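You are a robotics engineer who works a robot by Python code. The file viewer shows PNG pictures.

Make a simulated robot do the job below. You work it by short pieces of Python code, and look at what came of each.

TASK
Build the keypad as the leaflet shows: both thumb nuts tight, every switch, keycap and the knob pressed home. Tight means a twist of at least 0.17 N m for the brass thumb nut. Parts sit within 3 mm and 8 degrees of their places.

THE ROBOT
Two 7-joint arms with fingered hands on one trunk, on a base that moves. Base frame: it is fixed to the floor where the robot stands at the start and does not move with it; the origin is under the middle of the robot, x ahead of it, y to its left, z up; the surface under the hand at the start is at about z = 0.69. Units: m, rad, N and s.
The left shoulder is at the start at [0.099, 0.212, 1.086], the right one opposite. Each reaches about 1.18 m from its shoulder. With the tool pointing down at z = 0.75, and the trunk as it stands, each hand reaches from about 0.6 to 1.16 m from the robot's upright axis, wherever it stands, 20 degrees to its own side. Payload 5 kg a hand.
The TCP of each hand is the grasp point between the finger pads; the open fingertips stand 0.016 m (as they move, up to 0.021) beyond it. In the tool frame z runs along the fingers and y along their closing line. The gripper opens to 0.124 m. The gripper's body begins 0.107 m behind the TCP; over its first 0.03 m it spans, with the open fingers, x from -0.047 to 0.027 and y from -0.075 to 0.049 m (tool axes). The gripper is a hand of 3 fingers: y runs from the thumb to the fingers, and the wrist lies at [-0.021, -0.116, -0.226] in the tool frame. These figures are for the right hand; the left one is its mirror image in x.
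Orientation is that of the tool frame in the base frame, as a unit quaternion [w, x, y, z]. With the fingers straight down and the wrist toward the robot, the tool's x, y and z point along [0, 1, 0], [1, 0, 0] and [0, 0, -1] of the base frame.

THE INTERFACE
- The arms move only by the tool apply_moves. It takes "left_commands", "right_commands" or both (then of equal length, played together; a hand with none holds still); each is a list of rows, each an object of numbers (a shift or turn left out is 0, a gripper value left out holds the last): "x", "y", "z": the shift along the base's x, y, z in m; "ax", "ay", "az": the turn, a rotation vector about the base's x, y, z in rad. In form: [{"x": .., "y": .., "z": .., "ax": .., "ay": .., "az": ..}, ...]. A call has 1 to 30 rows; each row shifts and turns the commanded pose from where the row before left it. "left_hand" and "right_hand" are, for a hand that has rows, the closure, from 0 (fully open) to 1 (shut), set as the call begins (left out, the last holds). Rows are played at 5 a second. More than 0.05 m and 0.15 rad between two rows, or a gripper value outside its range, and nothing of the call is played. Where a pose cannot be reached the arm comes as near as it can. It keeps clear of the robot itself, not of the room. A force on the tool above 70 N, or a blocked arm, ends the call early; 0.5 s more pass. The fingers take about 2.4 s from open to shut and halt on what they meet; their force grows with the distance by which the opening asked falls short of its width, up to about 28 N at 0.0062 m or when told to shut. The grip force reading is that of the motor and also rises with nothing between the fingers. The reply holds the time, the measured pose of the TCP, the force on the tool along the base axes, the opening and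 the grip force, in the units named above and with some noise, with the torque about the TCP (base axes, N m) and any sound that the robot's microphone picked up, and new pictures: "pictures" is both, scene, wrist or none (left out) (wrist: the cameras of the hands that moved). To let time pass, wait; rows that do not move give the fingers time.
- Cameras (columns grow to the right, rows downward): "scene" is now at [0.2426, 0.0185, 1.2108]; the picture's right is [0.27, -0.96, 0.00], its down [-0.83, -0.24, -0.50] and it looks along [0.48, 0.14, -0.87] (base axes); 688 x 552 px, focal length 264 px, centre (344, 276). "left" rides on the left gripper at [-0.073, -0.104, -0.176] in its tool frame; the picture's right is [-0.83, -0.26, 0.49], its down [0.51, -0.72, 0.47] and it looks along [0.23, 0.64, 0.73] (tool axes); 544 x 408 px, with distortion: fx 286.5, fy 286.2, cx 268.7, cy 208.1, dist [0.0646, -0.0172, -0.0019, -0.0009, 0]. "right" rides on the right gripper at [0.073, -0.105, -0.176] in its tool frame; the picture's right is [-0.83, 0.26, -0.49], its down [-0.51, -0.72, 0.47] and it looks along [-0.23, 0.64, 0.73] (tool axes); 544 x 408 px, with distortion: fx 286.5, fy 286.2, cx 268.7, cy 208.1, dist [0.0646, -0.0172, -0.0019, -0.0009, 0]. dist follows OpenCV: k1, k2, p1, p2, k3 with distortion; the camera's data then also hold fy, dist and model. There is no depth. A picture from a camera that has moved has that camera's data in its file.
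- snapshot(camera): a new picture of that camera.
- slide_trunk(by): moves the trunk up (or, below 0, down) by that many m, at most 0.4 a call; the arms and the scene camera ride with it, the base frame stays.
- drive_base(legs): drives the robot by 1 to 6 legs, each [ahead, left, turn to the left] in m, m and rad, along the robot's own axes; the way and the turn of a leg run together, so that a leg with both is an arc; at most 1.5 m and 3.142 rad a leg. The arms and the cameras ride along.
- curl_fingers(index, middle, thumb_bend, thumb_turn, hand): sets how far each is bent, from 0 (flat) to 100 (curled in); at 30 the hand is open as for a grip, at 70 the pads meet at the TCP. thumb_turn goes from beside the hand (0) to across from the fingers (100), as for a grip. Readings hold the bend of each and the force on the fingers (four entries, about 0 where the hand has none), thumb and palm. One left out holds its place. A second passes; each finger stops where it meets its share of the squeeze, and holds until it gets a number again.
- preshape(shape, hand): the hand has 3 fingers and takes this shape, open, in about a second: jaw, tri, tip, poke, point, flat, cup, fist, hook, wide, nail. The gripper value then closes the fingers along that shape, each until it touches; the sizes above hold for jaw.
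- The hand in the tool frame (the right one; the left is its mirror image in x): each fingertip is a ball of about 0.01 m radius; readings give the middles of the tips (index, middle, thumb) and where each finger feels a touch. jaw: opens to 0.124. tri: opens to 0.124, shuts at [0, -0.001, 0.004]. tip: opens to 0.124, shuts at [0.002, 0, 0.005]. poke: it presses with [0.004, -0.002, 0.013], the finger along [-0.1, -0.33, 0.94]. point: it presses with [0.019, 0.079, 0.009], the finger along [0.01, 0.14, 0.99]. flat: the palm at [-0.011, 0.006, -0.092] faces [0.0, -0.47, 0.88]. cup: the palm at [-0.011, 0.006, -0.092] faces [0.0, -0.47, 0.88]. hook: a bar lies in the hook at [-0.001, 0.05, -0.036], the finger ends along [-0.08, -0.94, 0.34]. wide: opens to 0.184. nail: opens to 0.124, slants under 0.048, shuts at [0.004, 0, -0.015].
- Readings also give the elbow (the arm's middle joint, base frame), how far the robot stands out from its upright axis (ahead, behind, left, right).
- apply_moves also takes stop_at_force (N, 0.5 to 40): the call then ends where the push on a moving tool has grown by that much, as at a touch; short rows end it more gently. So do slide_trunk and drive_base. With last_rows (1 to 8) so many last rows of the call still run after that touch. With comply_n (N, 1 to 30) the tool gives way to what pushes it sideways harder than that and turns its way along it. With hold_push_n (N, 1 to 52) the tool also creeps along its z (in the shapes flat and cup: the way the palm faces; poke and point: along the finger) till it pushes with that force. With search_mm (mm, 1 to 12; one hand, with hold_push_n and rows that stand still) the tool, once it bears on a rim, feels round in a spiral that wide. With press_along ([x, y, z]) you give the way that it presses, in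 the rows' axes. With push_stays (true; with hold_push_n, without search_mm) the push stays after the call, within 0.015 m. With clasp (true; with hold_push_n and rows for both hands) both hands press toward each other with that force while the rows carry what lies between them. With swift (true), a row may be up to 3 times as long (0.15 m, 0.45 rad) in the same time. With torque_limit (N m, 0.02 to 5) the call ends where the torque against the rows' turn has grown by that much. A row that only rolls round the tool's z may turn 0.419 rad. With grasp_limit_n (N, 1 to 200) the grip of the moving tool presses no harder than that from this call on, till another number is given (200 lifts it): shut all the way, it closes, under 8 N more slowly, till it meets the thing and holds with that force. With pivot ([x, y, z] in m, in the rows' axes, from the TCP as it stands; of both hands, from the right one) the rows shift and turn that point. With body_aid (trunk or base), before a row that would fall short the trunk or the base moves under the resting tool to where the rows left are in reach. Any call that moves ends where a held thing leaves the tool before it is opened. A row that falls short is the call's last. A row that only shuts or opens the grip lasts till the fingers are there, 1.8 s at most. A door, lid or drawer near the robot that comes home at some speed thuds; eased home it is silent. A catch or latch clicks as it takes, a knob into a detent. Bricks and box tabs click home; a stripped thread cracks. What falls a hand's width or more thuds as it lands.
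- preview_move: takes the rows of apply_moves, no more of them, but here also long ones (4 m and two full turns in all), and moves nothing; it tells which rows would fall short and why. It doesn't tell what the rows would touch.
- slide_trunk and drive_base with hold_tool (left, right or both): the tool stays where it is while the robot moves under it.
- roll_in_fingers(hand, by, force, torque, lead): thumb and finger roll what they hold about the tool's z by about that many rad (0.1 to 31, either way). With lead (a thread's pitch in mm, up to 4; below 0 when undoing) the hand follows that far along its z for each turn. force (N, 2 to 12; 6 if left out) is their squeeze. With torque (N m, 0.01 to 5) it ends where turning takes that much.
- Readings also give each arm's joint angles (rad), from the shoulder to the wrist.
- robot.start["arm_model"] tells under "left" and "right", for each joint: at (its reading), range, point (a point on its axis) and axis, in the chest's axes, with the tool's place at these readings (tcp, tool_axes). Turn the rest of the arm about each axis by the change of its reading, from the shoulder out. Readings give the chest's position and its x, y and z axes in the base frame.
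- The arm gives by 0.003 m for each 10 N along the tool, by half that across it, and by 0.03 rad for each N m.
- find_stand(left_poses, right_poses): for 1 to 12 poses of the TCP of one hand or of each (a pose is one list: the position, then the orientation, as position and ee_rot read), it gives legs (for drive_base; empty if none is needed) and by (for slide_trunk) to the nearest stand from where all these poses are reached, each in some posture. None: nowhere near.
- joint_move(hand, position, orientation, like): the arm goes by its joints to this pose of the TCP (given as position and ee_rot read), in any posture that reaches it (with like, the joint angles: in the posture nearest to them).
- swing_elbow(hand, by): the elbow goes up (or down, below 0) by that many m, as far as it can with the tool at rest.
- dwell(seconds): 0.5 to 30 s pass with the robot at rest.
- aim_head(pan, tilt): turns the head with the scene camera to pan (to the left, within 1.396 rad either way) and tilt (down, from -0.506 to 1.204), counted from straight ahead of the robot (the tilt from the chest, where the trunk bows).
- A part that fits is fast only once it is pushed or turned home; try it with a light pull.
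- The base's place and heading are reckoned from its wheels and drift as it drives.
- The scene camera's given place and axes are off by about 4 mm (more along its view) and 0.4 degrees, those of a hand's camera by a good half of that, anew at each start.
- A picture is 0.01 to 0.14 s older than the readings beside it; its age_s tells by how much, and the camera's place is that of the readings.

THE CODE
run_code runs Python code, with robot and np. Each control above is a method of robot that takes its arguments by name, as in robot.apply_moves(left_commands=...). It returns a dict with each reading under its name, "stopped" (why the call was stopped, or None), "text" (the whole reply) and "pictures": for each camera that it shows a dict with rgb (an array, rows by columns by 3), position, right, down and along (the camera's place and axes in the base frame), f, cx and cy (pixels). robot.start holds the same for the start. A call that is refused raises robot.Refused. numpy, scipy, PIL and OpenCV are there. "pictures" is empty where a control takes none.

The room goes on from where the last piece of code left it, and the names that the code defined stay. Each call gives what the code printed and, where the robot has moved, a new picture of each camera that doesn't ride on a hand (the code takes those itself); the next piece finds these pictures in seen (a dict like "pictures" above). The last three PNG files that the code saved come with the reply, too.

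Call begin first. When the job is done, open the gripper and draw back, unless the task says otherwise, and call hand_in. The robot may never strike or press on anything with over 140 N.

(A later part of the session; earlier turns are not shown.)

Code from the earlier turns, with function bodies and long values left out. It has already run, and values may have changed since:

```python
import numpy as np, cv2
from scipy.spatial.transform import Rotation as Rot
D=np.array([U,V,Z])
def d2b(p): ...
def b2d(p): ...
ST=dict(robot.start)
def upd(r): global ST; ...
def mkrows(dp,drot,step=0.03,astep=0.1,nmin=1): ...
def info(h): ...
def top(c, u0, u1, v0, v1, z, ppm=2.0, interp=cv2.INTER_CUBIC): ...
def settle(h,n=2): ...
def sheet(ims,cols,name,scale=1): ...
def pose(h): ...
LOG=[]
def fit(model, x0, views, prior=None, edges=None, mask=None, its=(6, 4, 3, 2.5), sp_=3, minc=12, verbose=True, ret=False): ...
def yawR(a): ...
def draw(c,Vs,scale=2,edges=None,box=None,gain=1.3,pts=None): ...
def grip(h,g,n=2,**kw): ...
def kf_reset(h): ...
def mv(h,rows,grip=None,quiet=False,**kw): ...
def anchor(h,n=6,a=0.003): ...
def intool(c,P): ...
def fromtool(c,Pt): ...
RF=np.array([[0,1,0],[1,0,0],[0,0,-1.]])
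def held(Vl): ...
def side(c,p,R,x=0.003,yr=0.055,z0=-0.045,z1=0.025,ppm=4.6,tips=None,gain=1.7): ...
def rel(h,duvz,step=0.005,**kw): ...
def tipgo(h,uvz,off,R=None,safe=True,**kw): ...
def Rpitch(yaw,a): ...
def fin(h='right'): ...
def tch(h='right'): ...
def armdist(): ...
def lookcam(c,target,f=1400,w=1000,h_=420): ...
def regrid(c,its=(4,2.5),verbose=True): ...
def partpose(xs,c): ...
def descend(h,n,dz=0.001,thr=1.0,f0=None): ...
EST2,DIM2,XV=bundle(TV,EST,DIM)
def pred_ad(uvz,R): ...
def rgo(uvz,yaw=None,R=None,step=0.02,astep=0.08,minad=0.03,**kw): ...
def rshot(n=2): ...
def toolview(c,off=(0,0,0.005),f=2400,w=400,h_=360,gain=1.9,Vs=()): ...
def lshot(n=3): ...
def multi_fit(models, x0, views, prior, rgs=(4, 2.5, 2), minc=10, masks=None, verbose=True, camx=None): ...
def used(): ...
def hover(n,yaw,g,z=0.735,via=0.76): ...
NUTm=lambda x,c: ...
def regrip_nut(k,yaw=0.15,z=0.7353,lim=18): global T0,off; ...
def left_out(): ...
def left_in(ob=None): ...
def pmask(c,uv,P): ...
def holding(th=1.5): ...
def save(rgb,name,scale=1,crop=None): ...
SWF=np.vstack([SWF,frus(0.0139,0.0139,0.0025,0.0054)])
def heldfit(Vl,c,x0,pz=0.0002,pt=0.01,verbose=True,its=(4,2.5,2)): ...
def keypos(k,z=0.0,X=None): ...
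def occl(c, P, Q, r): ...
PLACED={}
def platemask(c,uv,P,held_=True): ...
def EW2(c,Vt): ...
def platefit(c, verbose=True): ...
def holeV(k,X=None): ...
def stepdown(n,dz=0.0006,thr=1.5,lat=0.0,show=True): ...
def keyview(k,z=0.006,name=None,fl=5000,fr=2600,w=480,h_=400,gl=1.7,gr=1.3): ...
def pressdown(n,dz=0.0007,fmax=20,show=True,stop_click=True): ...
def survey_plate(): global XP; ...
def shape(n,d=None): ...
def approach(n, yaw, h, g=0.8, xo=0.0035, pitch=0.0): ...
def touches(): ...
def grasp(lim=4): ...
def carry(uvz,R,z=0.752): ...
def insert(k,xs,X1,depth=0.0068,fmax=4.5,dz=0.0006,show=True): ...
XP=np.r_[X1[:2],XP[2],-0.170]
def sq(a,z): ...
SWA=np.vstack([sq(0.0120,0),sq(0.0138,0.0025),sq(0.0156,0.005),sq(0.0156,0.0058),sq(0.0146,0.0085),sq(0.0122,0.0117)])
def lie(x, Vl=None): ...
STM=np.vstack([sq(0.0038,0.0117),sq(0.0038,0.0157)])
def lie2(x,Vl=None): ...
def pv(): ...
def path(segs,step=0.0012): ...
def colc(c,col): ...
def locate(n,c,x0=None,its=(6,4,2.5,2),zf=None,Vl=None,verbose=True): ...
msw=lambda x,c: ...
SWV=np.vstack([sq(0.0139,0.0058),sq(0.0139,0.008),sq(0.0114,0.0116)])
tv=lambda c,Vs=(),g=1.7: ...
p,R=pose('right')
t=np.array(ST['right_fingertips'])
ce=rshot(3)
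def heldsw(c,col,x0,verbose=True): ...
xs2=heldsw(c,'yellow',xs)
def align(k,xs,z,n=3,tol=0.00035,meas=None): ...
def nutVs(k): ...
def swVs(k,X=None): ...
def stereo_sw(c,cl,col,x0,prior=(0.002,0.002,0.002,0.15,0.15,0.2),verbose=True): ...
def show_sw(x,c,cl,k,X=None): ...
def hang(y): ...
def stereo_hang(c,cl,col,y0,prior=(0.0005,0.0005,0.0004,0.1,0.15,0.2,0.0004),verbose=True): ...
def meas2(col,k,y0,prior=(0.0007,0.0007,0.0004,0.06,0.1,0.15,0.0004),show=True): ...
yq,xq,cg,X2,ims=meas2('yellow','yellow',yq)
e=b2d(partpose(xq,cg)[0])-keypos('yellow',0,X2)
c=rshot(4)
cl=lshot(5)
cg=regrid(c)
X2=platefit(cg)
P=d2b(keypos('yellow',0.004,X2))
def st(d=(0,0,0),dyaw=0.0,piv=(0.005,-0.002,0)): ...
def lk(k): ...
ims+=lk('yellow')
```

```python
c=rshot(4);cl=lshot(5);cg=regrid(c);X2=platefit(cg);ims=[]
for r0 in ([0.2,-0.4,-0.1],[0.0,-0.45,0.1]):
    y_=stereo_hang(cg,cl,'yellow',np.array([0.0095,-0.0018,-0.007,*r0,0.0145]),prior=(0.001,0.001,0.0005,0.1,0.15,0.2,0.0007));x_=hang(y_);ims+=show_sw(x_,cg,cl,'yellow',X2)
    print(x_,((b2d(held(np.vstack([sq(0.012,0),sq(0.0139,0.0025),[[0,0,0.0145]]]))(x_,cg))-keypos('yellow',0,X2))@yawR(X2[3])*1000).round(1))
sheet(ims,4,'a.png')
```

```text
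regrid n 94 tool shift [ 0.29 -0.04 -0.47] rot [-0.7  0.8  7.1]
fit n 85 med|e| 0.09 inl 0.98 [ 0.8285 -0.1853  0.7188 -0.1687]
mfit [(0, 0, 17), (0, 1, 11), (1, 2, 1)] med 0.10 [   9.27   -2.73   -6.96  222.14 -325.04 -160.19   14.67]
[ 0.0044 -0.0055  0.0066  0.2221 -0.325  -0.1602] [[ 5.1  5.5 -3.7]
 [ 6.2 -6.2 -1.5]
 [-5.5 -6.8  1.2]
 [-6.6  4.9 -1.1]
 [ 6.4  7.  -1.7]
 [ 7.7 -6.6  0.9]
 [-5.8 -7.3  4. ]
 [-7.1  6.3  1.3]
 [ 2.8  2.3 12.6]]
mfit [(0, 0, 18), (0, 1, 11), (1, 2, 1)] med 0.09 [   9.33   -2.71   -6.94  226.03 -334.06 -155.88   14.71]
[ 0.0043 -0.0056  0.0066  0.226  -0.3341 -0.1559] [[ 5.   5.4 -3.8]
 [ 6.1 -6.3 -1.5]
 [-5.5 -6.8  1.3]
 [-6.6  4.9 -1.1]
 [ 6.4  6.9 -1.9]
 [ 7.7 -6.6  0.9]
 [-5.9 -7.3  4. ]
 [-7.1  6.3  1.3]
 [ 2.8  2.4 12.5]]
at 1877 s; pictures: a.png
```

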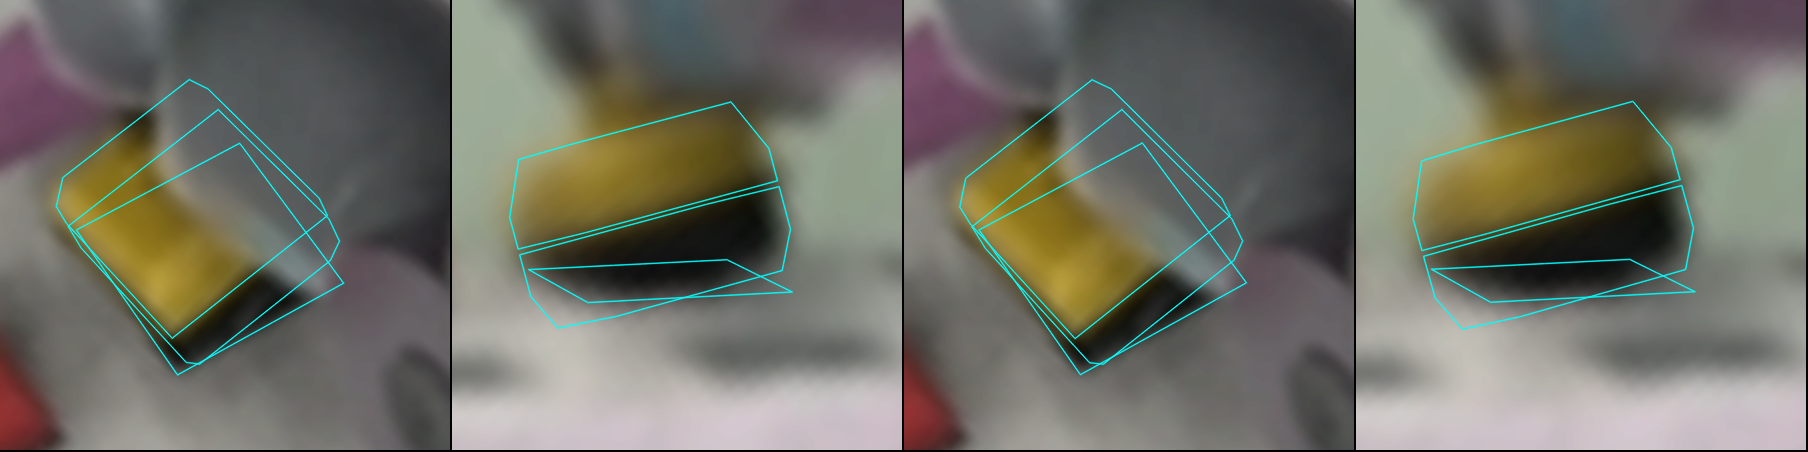

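```python
for i in range(3):
    F=st((-0.0008,-0.0006,-0.0005))
    if F[2]>1.5 or ST['right_finger forces'][0]<0.5: break
ims=lk('yellow')
grip('right',0.85,6);rel('right',[0,0,0.012],0.003);settle('right',2);ims+=lk('yellow');sheet(ims,4,'a.png')
```

```text
z 0.7236 [-0.1 -0.3 -0.1] [2.9 3. ]
  z 0.7232 [-0.3 -0.2  0.3] [2.4 2.8]
  z 0.7226 [0.2 0.1 0.1] [2.4 2.4]
at 1885 s; pictures: scene, a.png
```

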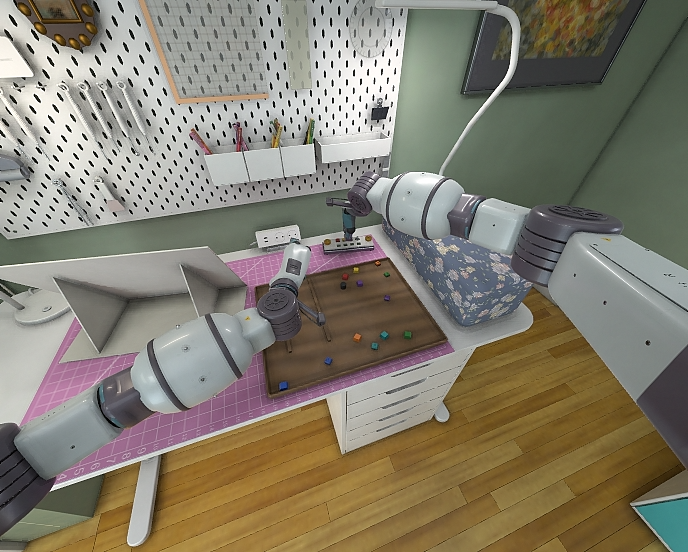

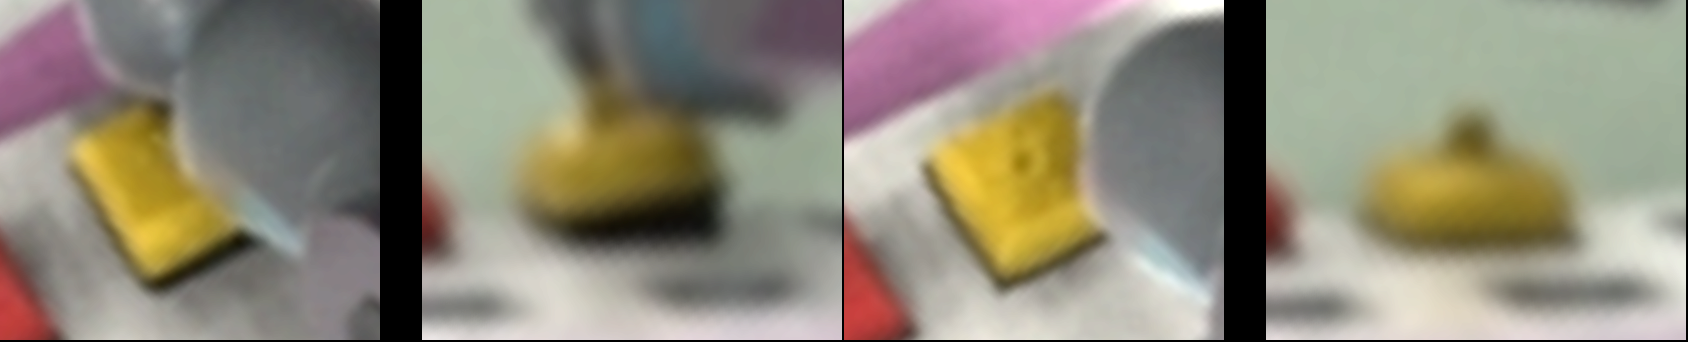

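```python
BC=np.array([0.0047,0.0008,0.0038])
def presskey(k,ztop,fmax=6.0,pitch=-0.3,extra=1,yaw=None,shape_back='nail',show=True):
    R=Rpitch(XP[3] if yaw is None else yaw,pitch);p=b2d(pose('right')[0])
    rgo([p[0]-0.005,p[1],max(p[2],0.719+ztop+0.024)],step=0.008,mincl=0.008,minad=0.02)
    upd(robot.preshape(shape='poke',hand='right'))
    q=keypos(k,ztop+0.0092+0.012);rgo(b2d(d2b(q)-R@BC),R=R,step=0.008,astep=0.06,mincl=0.008,minad=0.02);settle('right',3)
    c=rshot(2);cg=regrid(c,verbose=False);sh=b2d(cg['tool'][0]-c['tool'][0])*[1,1,0];sh=np.clip(sh,-0.002,0.002)
    tipgo('right',keypos(k,ztop+0.0092+0.002)-sh,BC,step=0.004,mincl=0.008);settle('right',1)
    snap=False;n_after=0;t0_=np.array(ST['right_fingertips'][0])
    for i in range(30):
        r=mv('right',[dict(z=-0.0007)]+[dict(z=0)]*3);F=b2d(np.array(ST['right_mean force']));ff=ST['right_finger forces'][0];t=np.array(ST['right_fingertips'][0])
        if show and ff>0.3: print('  z %.4f %.4f'%(pose('right')[0][2],ST['right_position'][2]),F.round(1),ff,((t-t0_)*1000).round(1))
        if snap: n_after+=1
        if 'heard' in r['text']: snap=True
        if r['stopped'] or max(F[2],0)>fmax or np.linalg.norm(F[:2])>3 or (snap and n_after>=extra): break
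    tch();rel('right',[0,0,0.008],0.002);rel('right',[-0.004,0,0.014],0.006)
    print(k,'snap',snap);return snap
sn=presskey('yellow',0.0103);sheet(lk('yellow'),2,'a.png');info('right');print(armdist())
```

```text
z 0.7407 0.7414 [0. 0. 1.] 0.7 [-1.9  0.5 -0.1]
  z 0.7400 0.7410 [ 0.1 -0.   1.6] 1.4 [-1.6 -0.3  0.1]
  z 0.7393 0.7397 [-0.4 -0.1  1.9] 1.7 [-1.7  2.5  1.7]
  SOUND ['heard: snap']
  z 0.7386 0.7395 [ 0.  -0.4  3.5] 3.7 [-0.5 -1.2 -0.7]
  z 0.7379 0.7395 [ 0.2 -0.4  3.7] 3.6 [-1.  -0.7  0.7]
   ['right_touch: [[0.0044, -0.0015, 0.011], -, -]']
yellow snap True
right t 1902.1 desk [ 0.8371 -0.1805  0.7599] base [0.8511 0.095  0.7599] F [0.2, -0.3, 0.3] gap 0.0002 ff [0.1, 0.0, 0.1, 0.0, 0.0, 0.0] elbow [ 0.2947 -0.4038  1.0265] q [1.876, 0.661, -1.525, 1.361, 0.49, -0.869, 1.225] (np.float64(0.043), 'peg', 'hand')
0.039
at 1902 s; pictures: scene, a.png
```

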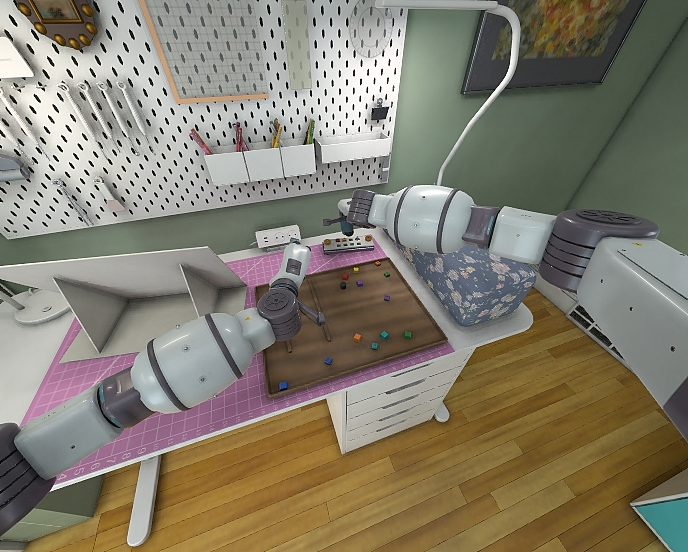

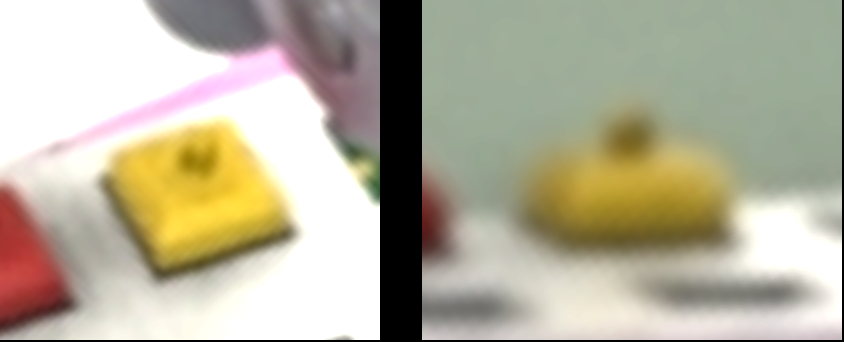

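```python
PLACED['yellow']=0.010;ZOF={}
def nailshape(g=0.8):
    upd(robot.preshape(shape='nail',hand='right'));grip('right',g,2)
rgo([0.78,-0.2,0.76],0.0,step=0.015,minad=0.02);nailshape()
for n in ('s_teal','s_purple','s_orange','s_green','s_blue'):
    y0=EST2[n][2];print(n,np.round(EST2[n],3),[(round(y,2),pred_ad([*EST2[n][:2],0.70],Rpitch(y,-0.06))[:2]) for y in (y0-np.pi/2,y0,y0+np.pi/2)])
def approach(n,yaw,h,g=0.82,xo=0.002,pitch=-0.06,yi=0.007):
    # bring the index nail to h over the floor, the part between the nails
    x=np.array(EST2[n]);x[2]=x[2]+np.round((yaw-x[2])/(np.pi/2))*np.pi/2;EST2[n]=x;ims=[]
    hover(n,x[2],g,z=0.716,via=0.745)
    c=rshot(3);x,im=locate(n,c,x,verbose=False);ims.append(im)
    RR=lambda y:Rpitch(y,pitch);o_=np.array([xo,-0.0012,-0.0053]);zc=0.698+h+np.sin(pitch)*yi
    tipgo('right',[x[0],x[1],0.698+0.0145],o_,R=RR(x[2]),step=0.004);settle('right',3)
    c=rshot(3);x,im=locate(n,c,x,verbose=False);ims.append(im)
    tipgo('right',[x[0],x[1],0.698+0.011],o_,R=RR(x[2]),step=0.003)
    k=int(np.ceil((0.698+0.011-zc)/0.001));descend('right',k,(0.698+0.011-zc)/k,0.35);settle('right',2)
    c=rshot(3);x,im=locate(n,c,x);ims.append(im);EST2[n]=x
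    p,R=c['tool'];Rp=D.T@yawR(x[2]);xt=np.r_[intool(c,d2b([x[0],x[1],0.698])),Rot.from_matrix(R.T@Rp@RF.T).as_rotvec()]
    print('foot in tool',(xt*1000).round(2),'ff',ST['right_finger forces']);return c,x,xt,ims
```

```text
s_teal [ 0.415 -0.115 -0.58 ] [(np.float64(-2.15), (0.025, (np.float64(0.077), 'bolster', 'fore'))), (np.float64(-0.58), (0.045, (np.float64(0.102), 'bolster', 'fore'))), (np.float64(0.99), (0.038, (np.float64(0.057), 'bolster', 'fore')))]
s_purple [ 0.552 -0.212 -0.669] [(np.float64(-2.24), (0.03, (np.float64(0.074), 'bolster', 'hand'))), (np.float64(-0.67), (0.067, (np.float64(0.037), 'bolster', 'fore'))), (np.float64(0.9), (0.146, (np.float64(-0.011), 'bolster', 'fore')))]
s_orange [ 0.703 -0.248  0.169] [(np.float64(-1.4), (0.038, (np.float64(0.039), 'bolster', 'fing'))), (np.float64(0.17), (0.158, (np.float64(0.014), 'bolster', 'fore'))), (np.float64(1.74), (0.161, (np.float64(-0.022), 'bolster', 'fore')))]
s_green [ 0.645 -0.255  0.147] [(np.float64(-1.42), (0.054, (np.float64(0.032), 'bolster', 'fing'))), (np.float64(0.15), (0.165, (np.float64(0.011), 'bolster', 'fore'))), (np.float64(1.72), (0.17, (np.float64(-0.022), 'bolster', 'fore')))]
s_blue [ 0.41   0.003 -0.782] [(np.float64(-2.35), (-0.054, (np.float64(0.045), 'stand', 'fore'))), (np.float64(-0.78), (-0.013, (np.float64(0.079), 'bolster', 'upper'))), (np.float64(0.79), (-0.018, (np.float64(0.084), 'bolster', 'fore')))]
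at 1907 s; pictures: scene
```

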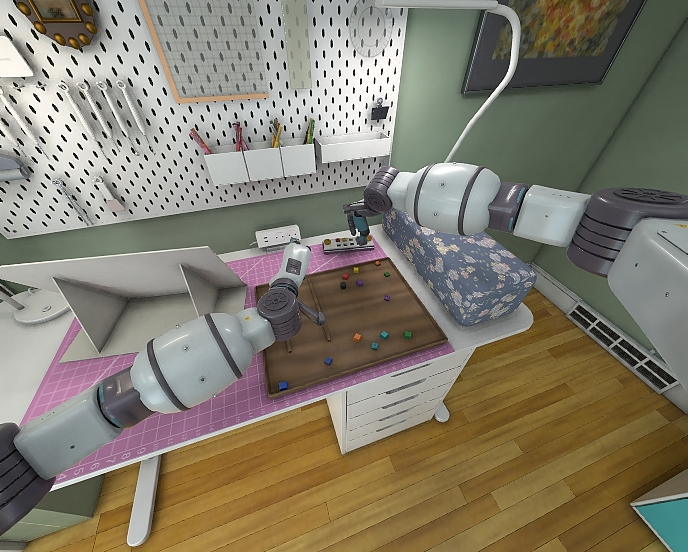

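```python
c0,x,xt,ims=approach('s_teal',0.99,0.0055);sheet(ims,3,'b.png');info('right');print(armdist())
```

```text
[([0.0, 0.0, 0.1], -0.2), ([0.0, 0.0, 0.0], 0.0), ([0.1, 0.0, 0.0], -0.8), ([0.0, 0.0, 0.0], 0.7), ([0.0, 0.0, 0.0], -0.4), ([0.0, 0.1, 0.0], -0.6)]
fit n 20 med|e| 0.09 inl 1.00 [ 0.4146 -0.1159  0.9713]
foot in tool [ 2.33 -2.41 -0.5  60.74 -1.56 -7.3 ] ff [0.0, 0.0, 0.0, 0.0, 0.1, 0.0]
right t 1923.3 desk [ 0.4179 -0.1152  0.6976] base [0.4328 0.0236 0.6976] F [0.6, 0.1, -0.1] gap 0.0227 ff [0.0, 0.0, 0.0, 0.0, 0.1, 0.0] elbow [ 0.0932 -0.5544  1.0612] q [1.824, 1.19, -1.717, 2.142, 1.234, -0.552, -0.035] (np.float64(0.055), 'bolster', 'fore')
0.038
at 1923 s; pictures: scene, b.png
```

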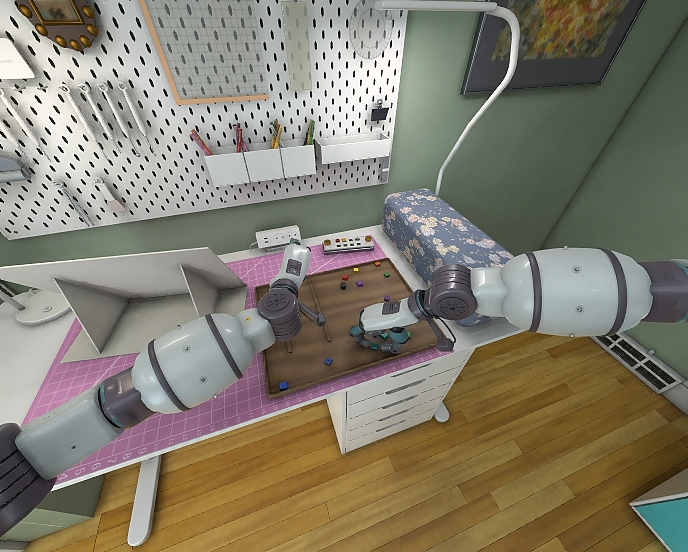

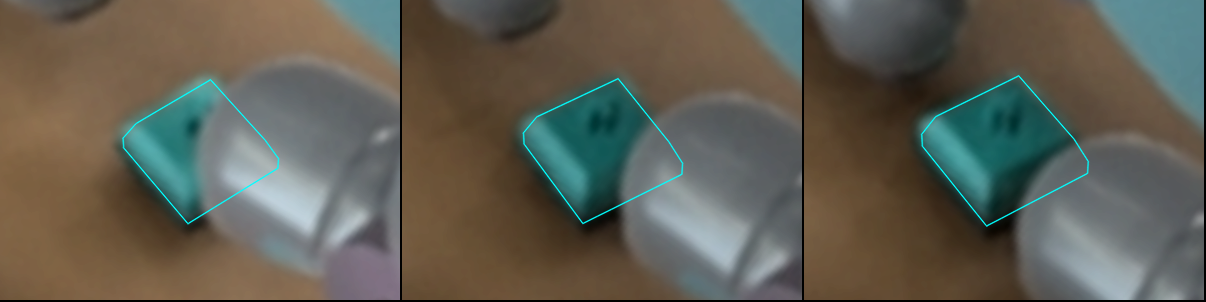

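```python
tv=lambda c,Vs=(),g=1.7:toolview(c,(0.003,-0.002,-0.006),f=2600,w=380,h_=380,Vs=Vs,gain=g)
def heldc(c,n,x0,prior=(0.002,0.002,0.0001,0.01,0.01,0.1),verbose=True):
    return fit(held(shape(n)),x0,[colc(c,n[2:])],prior=list(prior),mask=pmask,its=(3,2,2),sp_=1.0,minc=14,verbose=verbose)
ca,cb,tm=grasp(3.5);upd(robot.dwell(seconds=10));mv('right',[dict(z=0.001),dict(z=-0.001),dict(z=0),dict(z=0)]);fin();tch();cc=rshot(3)
ims=[tv(c0,[held(SWV)(xt,c0)])]
for c in (ca,cb,cc):
    xs=heldc(c,'s_teal',xt+[0,tm[1]-0.001-xt[1],0,0,0,0]);ims.append(tv(c,[held(SWV)(xs,c)]))
sheet(ims,4,'a.png')
```

```text
gap 0.006 ff [4.5, 0.0, 0.1, 0.0, 4.5, 0.0] tips [[6.1, 12.1, -14.5], [3.8, -16.4, -15.4]] z 0.6986 F [-0.8, -0.1, 1.5] grip 3.6 t 1926.6
touch index [-0.1  4.9 -5.9] thumb [ -2.  -10.2  -5. ]
  gap 0.0057 ff [4.1, 0.1, 0.0, 0.1, 4.0, 0.0] tips [[6.1, 12.3, -12.6], [3.8, -16.4, -15.4]] z 0.7017 F [0.3, -0.8, -0.8] grip 3.4 t 1930.3
  gap 0.0057 ff [4.0, 0.0, 0.0, 0.0, 4.1, 0.0] tips [[6.1, 12.3, -12.6], [3.8, -16.4, -15.4]] z 0.7017 F [0.3, 0.0, -0.2] grip 3.2 t 1941.2
   ['right_touch: [[-0.0001, 0.005, -0.0057], -, [-0.0022, -0.0098, -0.0051]]']
fit n 15 med|e| 0.10 inl 1.00 [ 0.003  -0.0054 -0.0005  0.0607 -0.0013 -0.0125]
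fit n 14 med|e| 0.09 inl 1.00 [ 0.0029 -0.0055 -0.0005  0.0608 -0.0014 -0.0168]
fit n 15 med|e| 0.04 inl 1.00 [ 0.0029 -0.0055 -0.0005  0.0607 -0.0015 -0.0341]
at 1941 s; pictures: scene, a.png
```

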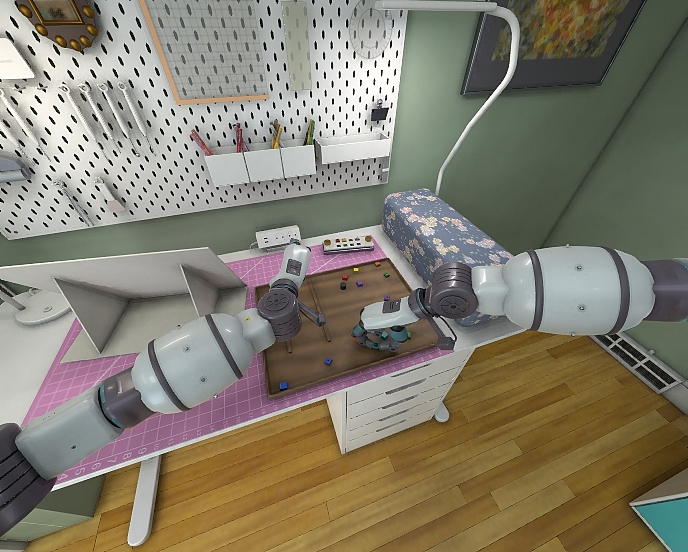

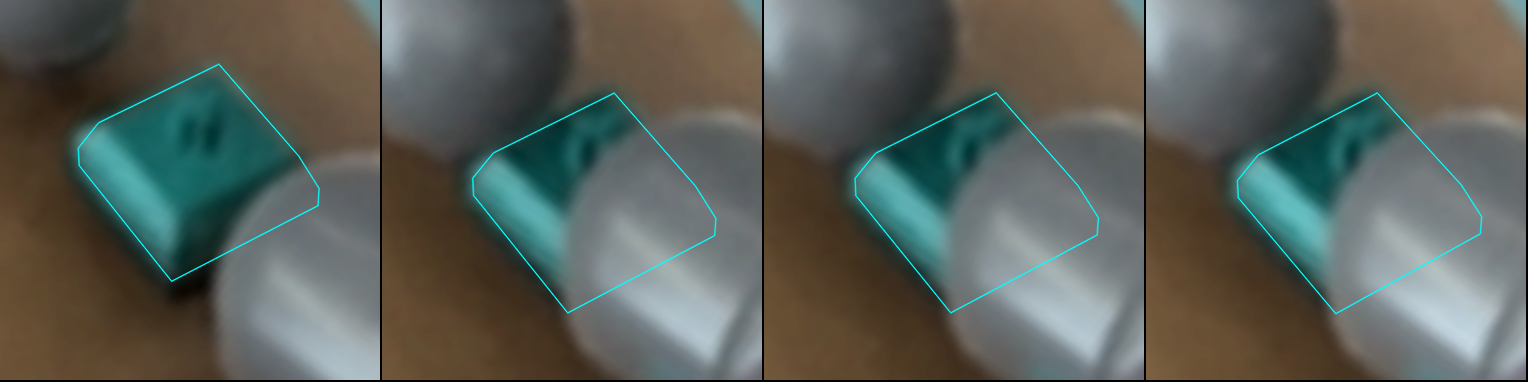

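```python
rel('right',[0,0,0.028],0.007);holding()
rgo([0.52,-0.15,0.73],R=Rpitch(0.3,-0.06),step=0.015,astep=0.07,minad=0.02);holding()
rgo([0.64,-0.17,0.73],R=Rpitch(0.4,-0.06),step=0.015,astep=0.07,minad=0.02);holding()
rgo([0.757,-0.16,0.728],R=Rpitch(1.0,-0.06),step=0.015,astep=0.07,minad=0.02);settle('right',3);holding();fin();tch()
cl=lshot(5);ce=regrid(rshot(3));p,R=ce['tool'];t=np.array(ST['right_fingertips'])
def stereo_side(c,cl,n,x0,prior=(0.002,0.002,0.001,0.15,0.1,0.15),verbose=True,topmax=0.0114,foot=True):
    col=n[2:];Vl=shape(n);cRc=colc(c,col);cLc_=colc(cl,col);mS=lambda x:held(Vl)(x,c);mA=lambda x:held(SWF)(x,c)
    def masks(j,i,x):
        loc=lambda P:Rot.from_rotvec(x[3:6]).inv().apply(intool(c,P)-x[:3])@RF
        if i==0: return (lambda c_,uv,P:pmask(c,uv,P)) if j==0 else None
        if i==1: return (lambda c_,uv,P:loc(P)[:,2]<topmax) if j==0 else None
        if i==2: return (lambda c_,uv,P:(loc(P)[:,2]<0.0042)&(P[:,2]>0.7205)) if j==1 and foot else None
    return multi_fit([mS,mA],x0,[cRc,cLc_,cl],prior,rgs=(2.5,2,1.5),minc=12,masks=masks,verbose=verbose)
xs=heldc(ce,'s_teal',xs);xs2=stereo_side(ce,cl,'s_teal',xs,topmax=0.02)
Vs=[held(SWV)(xs2,ce),held(SWF)(xs2,ce)]
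sheet([side(cl,p,R,x=0.003,yr=0.02,z0=-0.025,z1=0.006,ppm=16,tips=t[[0,2]],gain=2.0),draw(lookcam(cl,fromtool(ce,[0.003,-0.003,-0.007]),5000,500,496),Vs,1,gain=2),tv(ce,Vs)],3,'a.png');print((cl['position']-p)@R,armdist())
```

```text
STOPPED: stopped in row 10 (right hand): the held thing left the tool; the commanded pose is now the measured one
Traceback (most recent call last):
  File "code197", line 2, in <module>
    rgo([0.52,-0.15,0.73],R=Rpitch(0.3,-0.06),step=0.015,astep=0.07,minad=0.02);holding()
    ~~~^^^^^^^^^^^^^^^^^^^^^^^^^^^^^^^^^^^^^^^^^^^^^^^^^^^^^^^^^^^^^^^^^^^^^^^^
  File "code120", line 8, in rgo
    return safe_go('right',uvz,R=R,step=step,astep=astep,**kw)
  File "code38", line 12, in safe_go
    if r['stopped']: raise RuntimeError('stopped '+r['stopped'])
                     ^^^^^^^^^^^^^^^^^^^^^^^^^^^^^^^^^^^^^^^^^^^
RuntimeError: stopped stopped in row 10 (right hand): the held thing left the tool; the commanded pose is now the measured one
at 1945 s; pictures: scene
```

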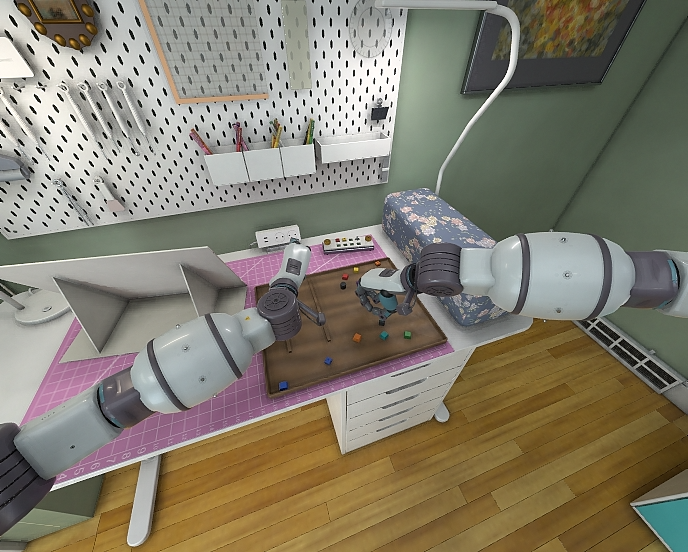

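```python
print(LOG[-1][3][-1500:]);grip('right',0.8,3);kf_reset('right');anchor('right',4,0.002)
VS=[]
q0=np.array([0.485,-0.14,0.704])
for d,y in (([0.0,-0.05],0.0),([-0.02,-0.045],-0.5)):
    rgo([q0[0]+d[0],q0[1]+d[1],0.745],y,step=0.015);settle('right',3);VS.append(rshot(3))
sheet([draw(c_,[],1.5,gain=1.4,box=(0,100,330,408)) for c_ in VS],2,'a.png');sheet([top(c_,0.42,0.56,-0.21,-0.07,0.704,4)*1.0 for c_ in VS],2,'b.png')
```

```text
.7
left_position: [0.6662, 0.2499, 0.7825]
left_ee_rot: [0.153, 0.669, 0.587, 0.429]
left_wrist_force: [0.1, 0.2, 0.1]
left_ft_torque: [-0.01, 0.0, 0.02]
left_finger_gap: 0.0137
left_grasp_force: 0.1
left_shape: jaw
left_bend: [66.0, 66.0, 65.0, 100.0]
left_finger forces: [0.1, 0.1, 0.0, 0.0, 0.1, 0.0]
left_fingertips: [[-0.0083, 0.0164, 0.0049], [0.0153, 0.0161, 0.0048], [-0.0004, -0.0174, 0.0031]]
left_joint angles: [1.438, 0.52, -1.292, 1.784, -0.565, -0.995, 1.121]
left_elbow: [0.1211, 0.5665, 0.8552]
right_position: [0.5187, 0.0238, 0.7297]
right_ee_rot: [0.007, 0.397, 0.917, 0.03]
right_wrist_force: [0.3, 0.6, 0.1]
right_ft_torque: [-0.02, -0.04, -0.04]
right_finger_gap: 0.0
right_grasp_force: 2.4
right_shape: nail
right_bend: [75.0, 93.0, 54.0, 100.0]
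right_finger forces: [0.1, 0.0, 0.1, 0.1, 0.0, 0.0]
right_fingertips: [[0.0067, 0.0076, -0.0141], [-0.0129, -0.0045, -0.0575], [0.003, -0.0105, -0.0164]]
right_joint angles: [1.777, 1.143, -1.56, 2.119, 0.799, -0.777, 0.742]
right_elbow: [0.2787, -0.4797, 1.0473]
right joints allow a turn about the tool's z of: [2.269, -3.665]
trunk travel left (down, up): [-0.325, 0.239]
robot x, y, heading: [-0.1767, 0.0535, 0.255]
stands out: [0.896, 0.29, 0.503, 0.712]
chest position: [-0.1045, 0.0725, 1.1444]
chest axes: [[0.8047, 0.2091, -0.5557], [-0.2513, 0.9679, 0.0003], [0.5379, 0.1394, 0.8314]]
head pan, tilt: [-0.248, 0.75]
stopped in row 10 (right hand): the held thing left the tool; the commanded pose is now the measured one
at 1953 s; pictures: scene, a.png, b.png
```

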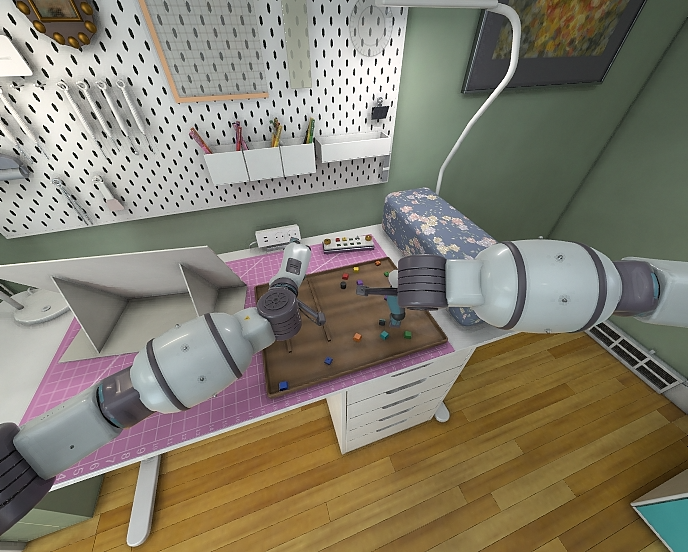

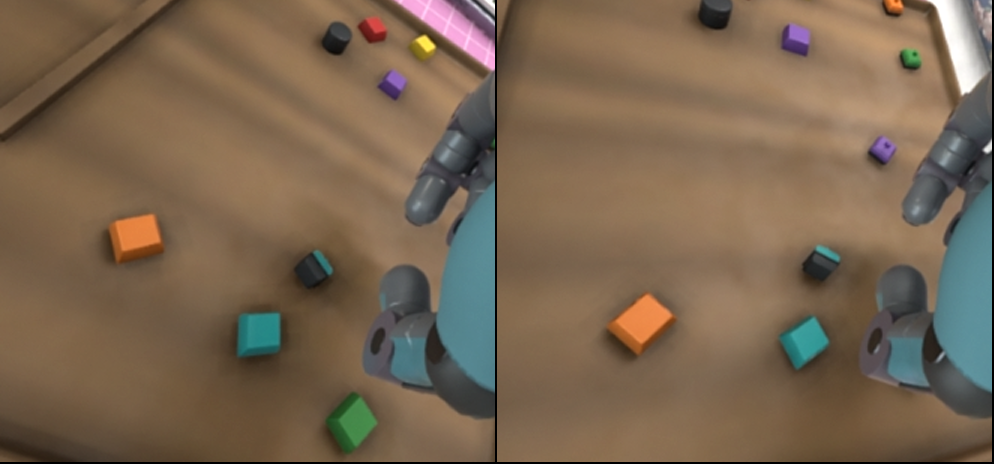

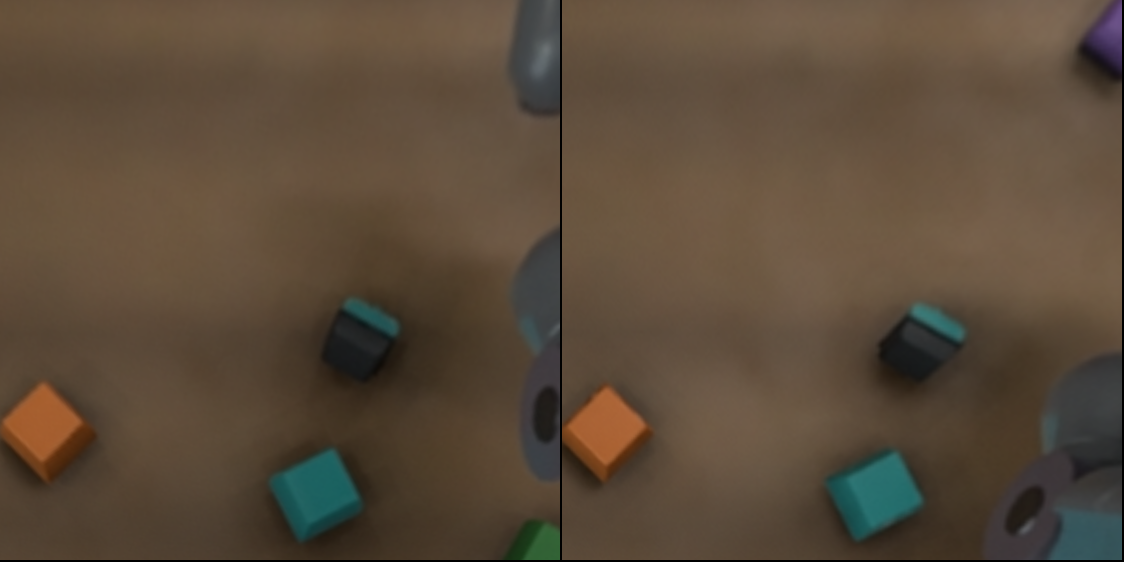

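```python
rgo([0.50,-0.19,0.745],0.6,step=0.015,minad=0.02);settle('right',3);VS.append(rshot(3))
ZM_=0.6977
def lie2(x,Vl=None,z=None):
    y=np.array([x[0],x[1],0,x[2],x[3]]);y[2]=(z or ZM_)-lie(y)[:,2].min();return lie(y,Vl)
def fitlie(VS,x0,col):
    ms=[lambda x:lie2(x),lambda x:lie2(x,SWV)];vs=VS+[colc(c,col) for c in VS]
    return multi_fit(ms,x0,vs,[0.01,0.01,0.2,0.15],rgs=(4,3,2,2),minc=8,masks=lambda j,i,x:pmask if (j==0)==(i<len(VS)) and j==0 else None)
xL=fitlie(VS,[0.4745,-0.1605,-0.53,1.8],'teal')
sheet([draw(lookcam(c_,d2b([xL[0],xL[1],0.705]),2600,400,400),Vs,1,gain=1.9) for Vs in ([],[lie2(xL),lie2(xL,STM)]) for c_ in VS],3,'a.png')
```

```text
mfit [(0, 0, 36), (0, 1, 33), (0, 2, 31)] med 0.30 [ 473.91 -159.47 -497.02 1702.33]
at 1957 s; pictures: scene, a.png
```

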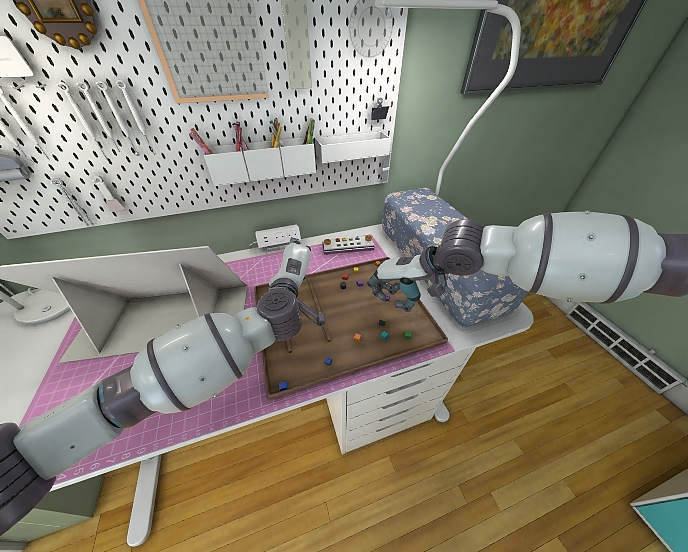

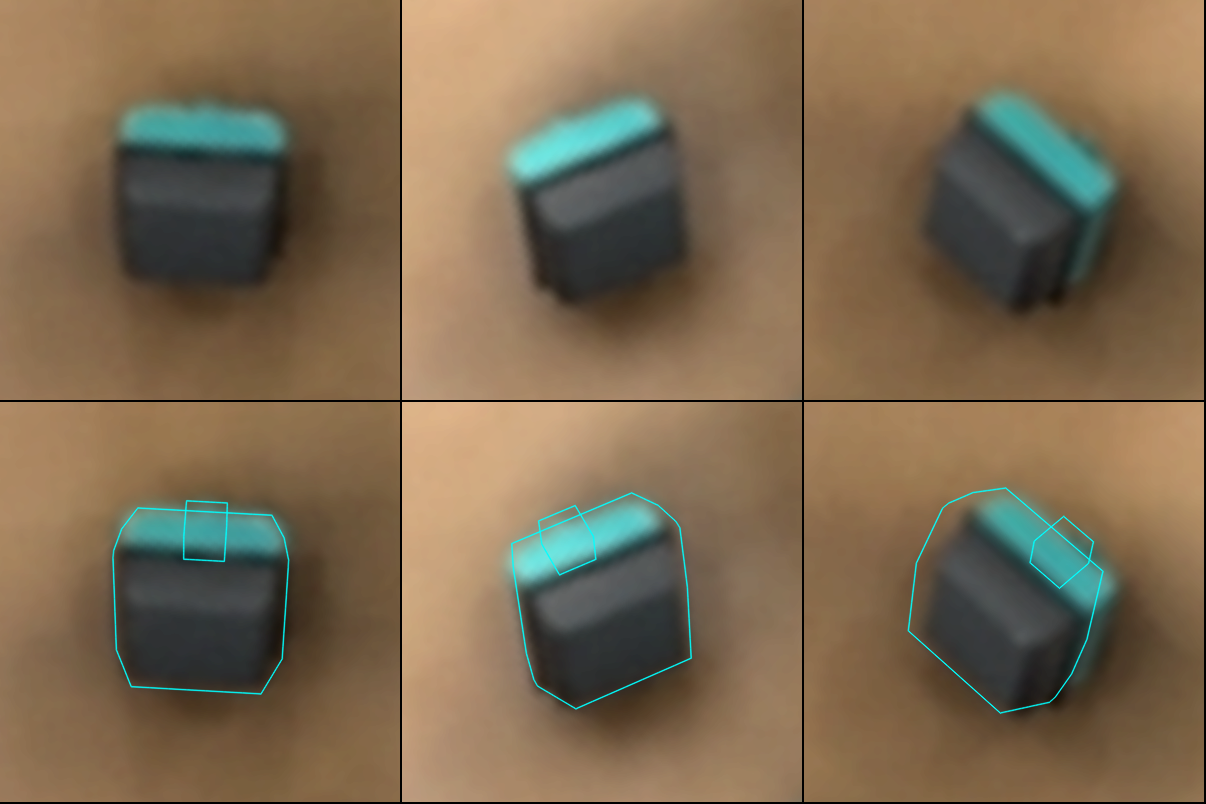

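```python
yw=xL[2]+np.pi/2;q=np.array([0.4745,-0.160])
grip('right',0.78,2);rgo([*q,0.74],yw,step=0.012,minad=0.02)
tipgo('right',[*q,0.698+0.017],[0.001,-0.001,-0.0053],step=0.006);settle('right',3);c=rshot(2)
xL=fitlie([c],[*q,xL[2],1.8],'teal');im=draw(lookcam(c,d2b([xL[0],xL[1],0.705]),2600,400,400),[lie2(xL)],1,gain=1.9)
tipgo('right',[xL[0],xL[1],0.698+0.008],[0.001,-0.001,-0.0053],step=0.003);descend('right',5,0.001,0.35)
grip('right',1.0,10,grasp_limit_n=3);fin();tch();holding(1.0)
rel('right',[0,0,0.0012]);c1=rshot(2)
r=mv('right',mkrows(d2b([0.05,0.012,0]),np.zeros(3),0.004));fin();c2=rshot(2)
rel('right',[0,0,-0.0012]);grip('right',0.78,6);rel('right',[0,0,0.03],0.006)
sheet([im,tv(c1),tv(c2)],3,'a.png')
```

```text
mfit [(0, 0, 20)] med 0.28 [ 473.31 -161.25 -899.28 1772.94]
[([0.0, 0.1, 0.0], -1.0), ([0.1, 0.0, 0.1], -0.2), ([0.0, 0.0, 0.0], 0.0), ([0.0, 0.0, 0.0], -0.1), ([0.1, 0.0, 0.0], 0.1)]
  gap 0.0046 ff [4.5, 0.0, 0.0, 0.0, 4.4, 0.0] tips [[6.6, 11.9, -13.7], [2.5, -17.7, -16.3]] z 0.6955 F [0.9, -0.2, 0.7] grip 3.1 t 1968.0
   ['right_touch: [[-0.0003, 0.0047, -0.0059], -, [-0.0001, -0.0094, -0.0058]]']
  gap 0.0049 ff [4.1, 0.0, 0.0, 0.0, 4.1, 0.0] tips [[6.6, 11.9, -13.7], [2.5, -17.7, -16.3]] z 0.6977 F [0.1, 0.3, 1.2] grip 2.6 t 1971.4
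at 1976 s; pictures: scene, a.png
```

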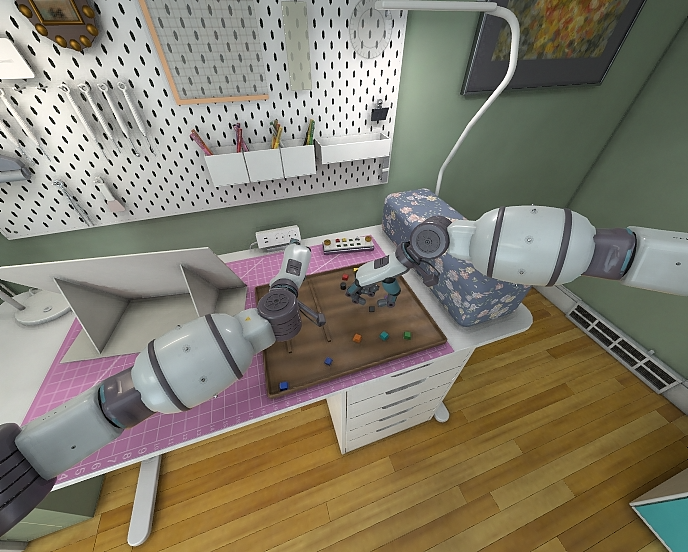

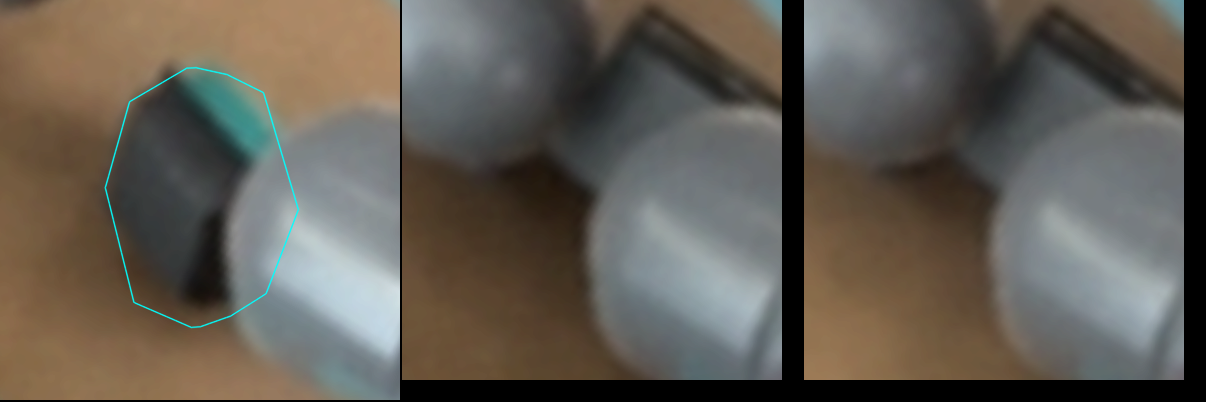

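```python
def look_at(q0,specs=(([0.0,-0.045],0.0),([-0.02,-0.04],-0.6),([0.025,-0.03],0.6)),z=0.738):
    VS=[]
    for d,y in specs:
        rgo([q0[0]+d[0],q0[1]+d[1],z],y,step=0.015,minad=0.02);settle('right',3);VS.append(rshot(3))
    return VS
q0=np.array([0.525,-0.15,0.704]);VS=look_at(q0)
sheet([draw(lookcam(c_,d2b(q0),2000,400,400),[],1,gain=1.9) for c_ in VS]+[np.clip(top(c_,q0[0]-0.025,q0[0]+0.025,q0[1]-0.025,q0[1]+0.025,0.706,8)*1.9,0,255).astype(np.uint8) for c_ in VS],3,'a.png')
```

```text
at 1987 s; pictures: scene, a.png
```

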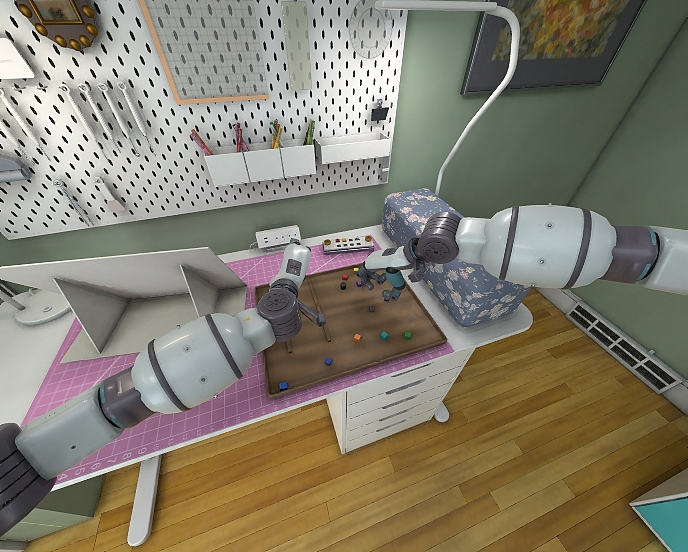

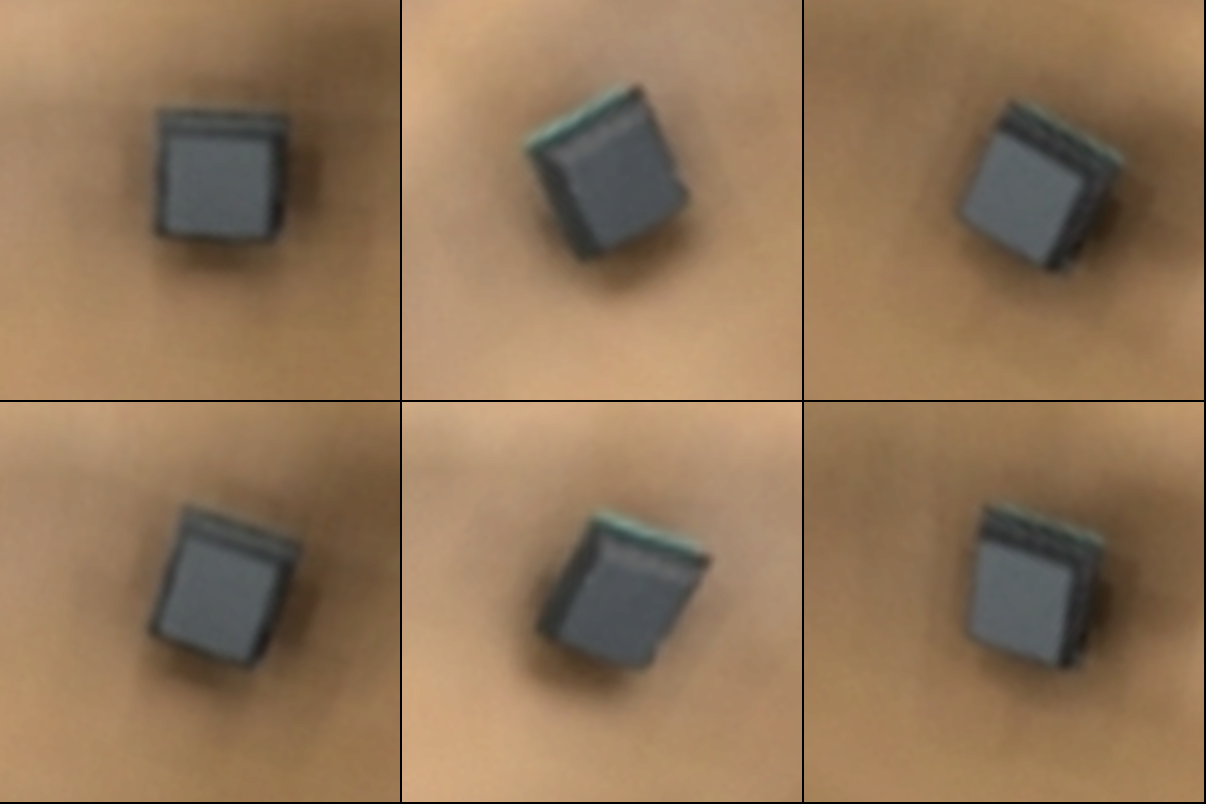

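```python
SWS=np.vstack([SWA,STM[4:]])
def lie2(x,Vl=None,z=None):
    y=np.array([x[0],x[1],0,x[2],x[3]]);y[2]=(z or ZM_)-lie(y,SWS)[:,2].min();return lie(y,Vl)
xL=fitlie(VS,[0.527,-0.153,-0.35,2.35],'teal')
sheet([draw(lookcam(c_,d2b([xL[0],xL[1],0.705]),2600,400,400),[lie2(xL),lie2(xL,STM)],1,gain=1.9) for c_ in VS],3,'a.png')
Vd=b2d(lie2(xL));print(Vd[20:24].round(4),b2d(lie2(xL,STM))[4:].round(4))
```

```text
mfit [(0, 0, 39), (0, 1, 36), (0, 2, 42)] med 0.37 [ 526.74 -152.99 -336.66 2380.58]
[[ 0.5283 -0.1471  0.6977]
 [ 0.5243 -0.1586  0.6977]
 [ 0.5326 -0.1615  0.7061]
 [ 0.5366 -0.15    0.7061]] [[ 0.5324 -0.153   0.6977]
 [ 0.5311 -0.1565  0.6977]
 [ 0.5337 -0.1575  0.7003]
 [ 0.535  -0.1539  0.7003]]
at 1987 s; pictures: a.png
```

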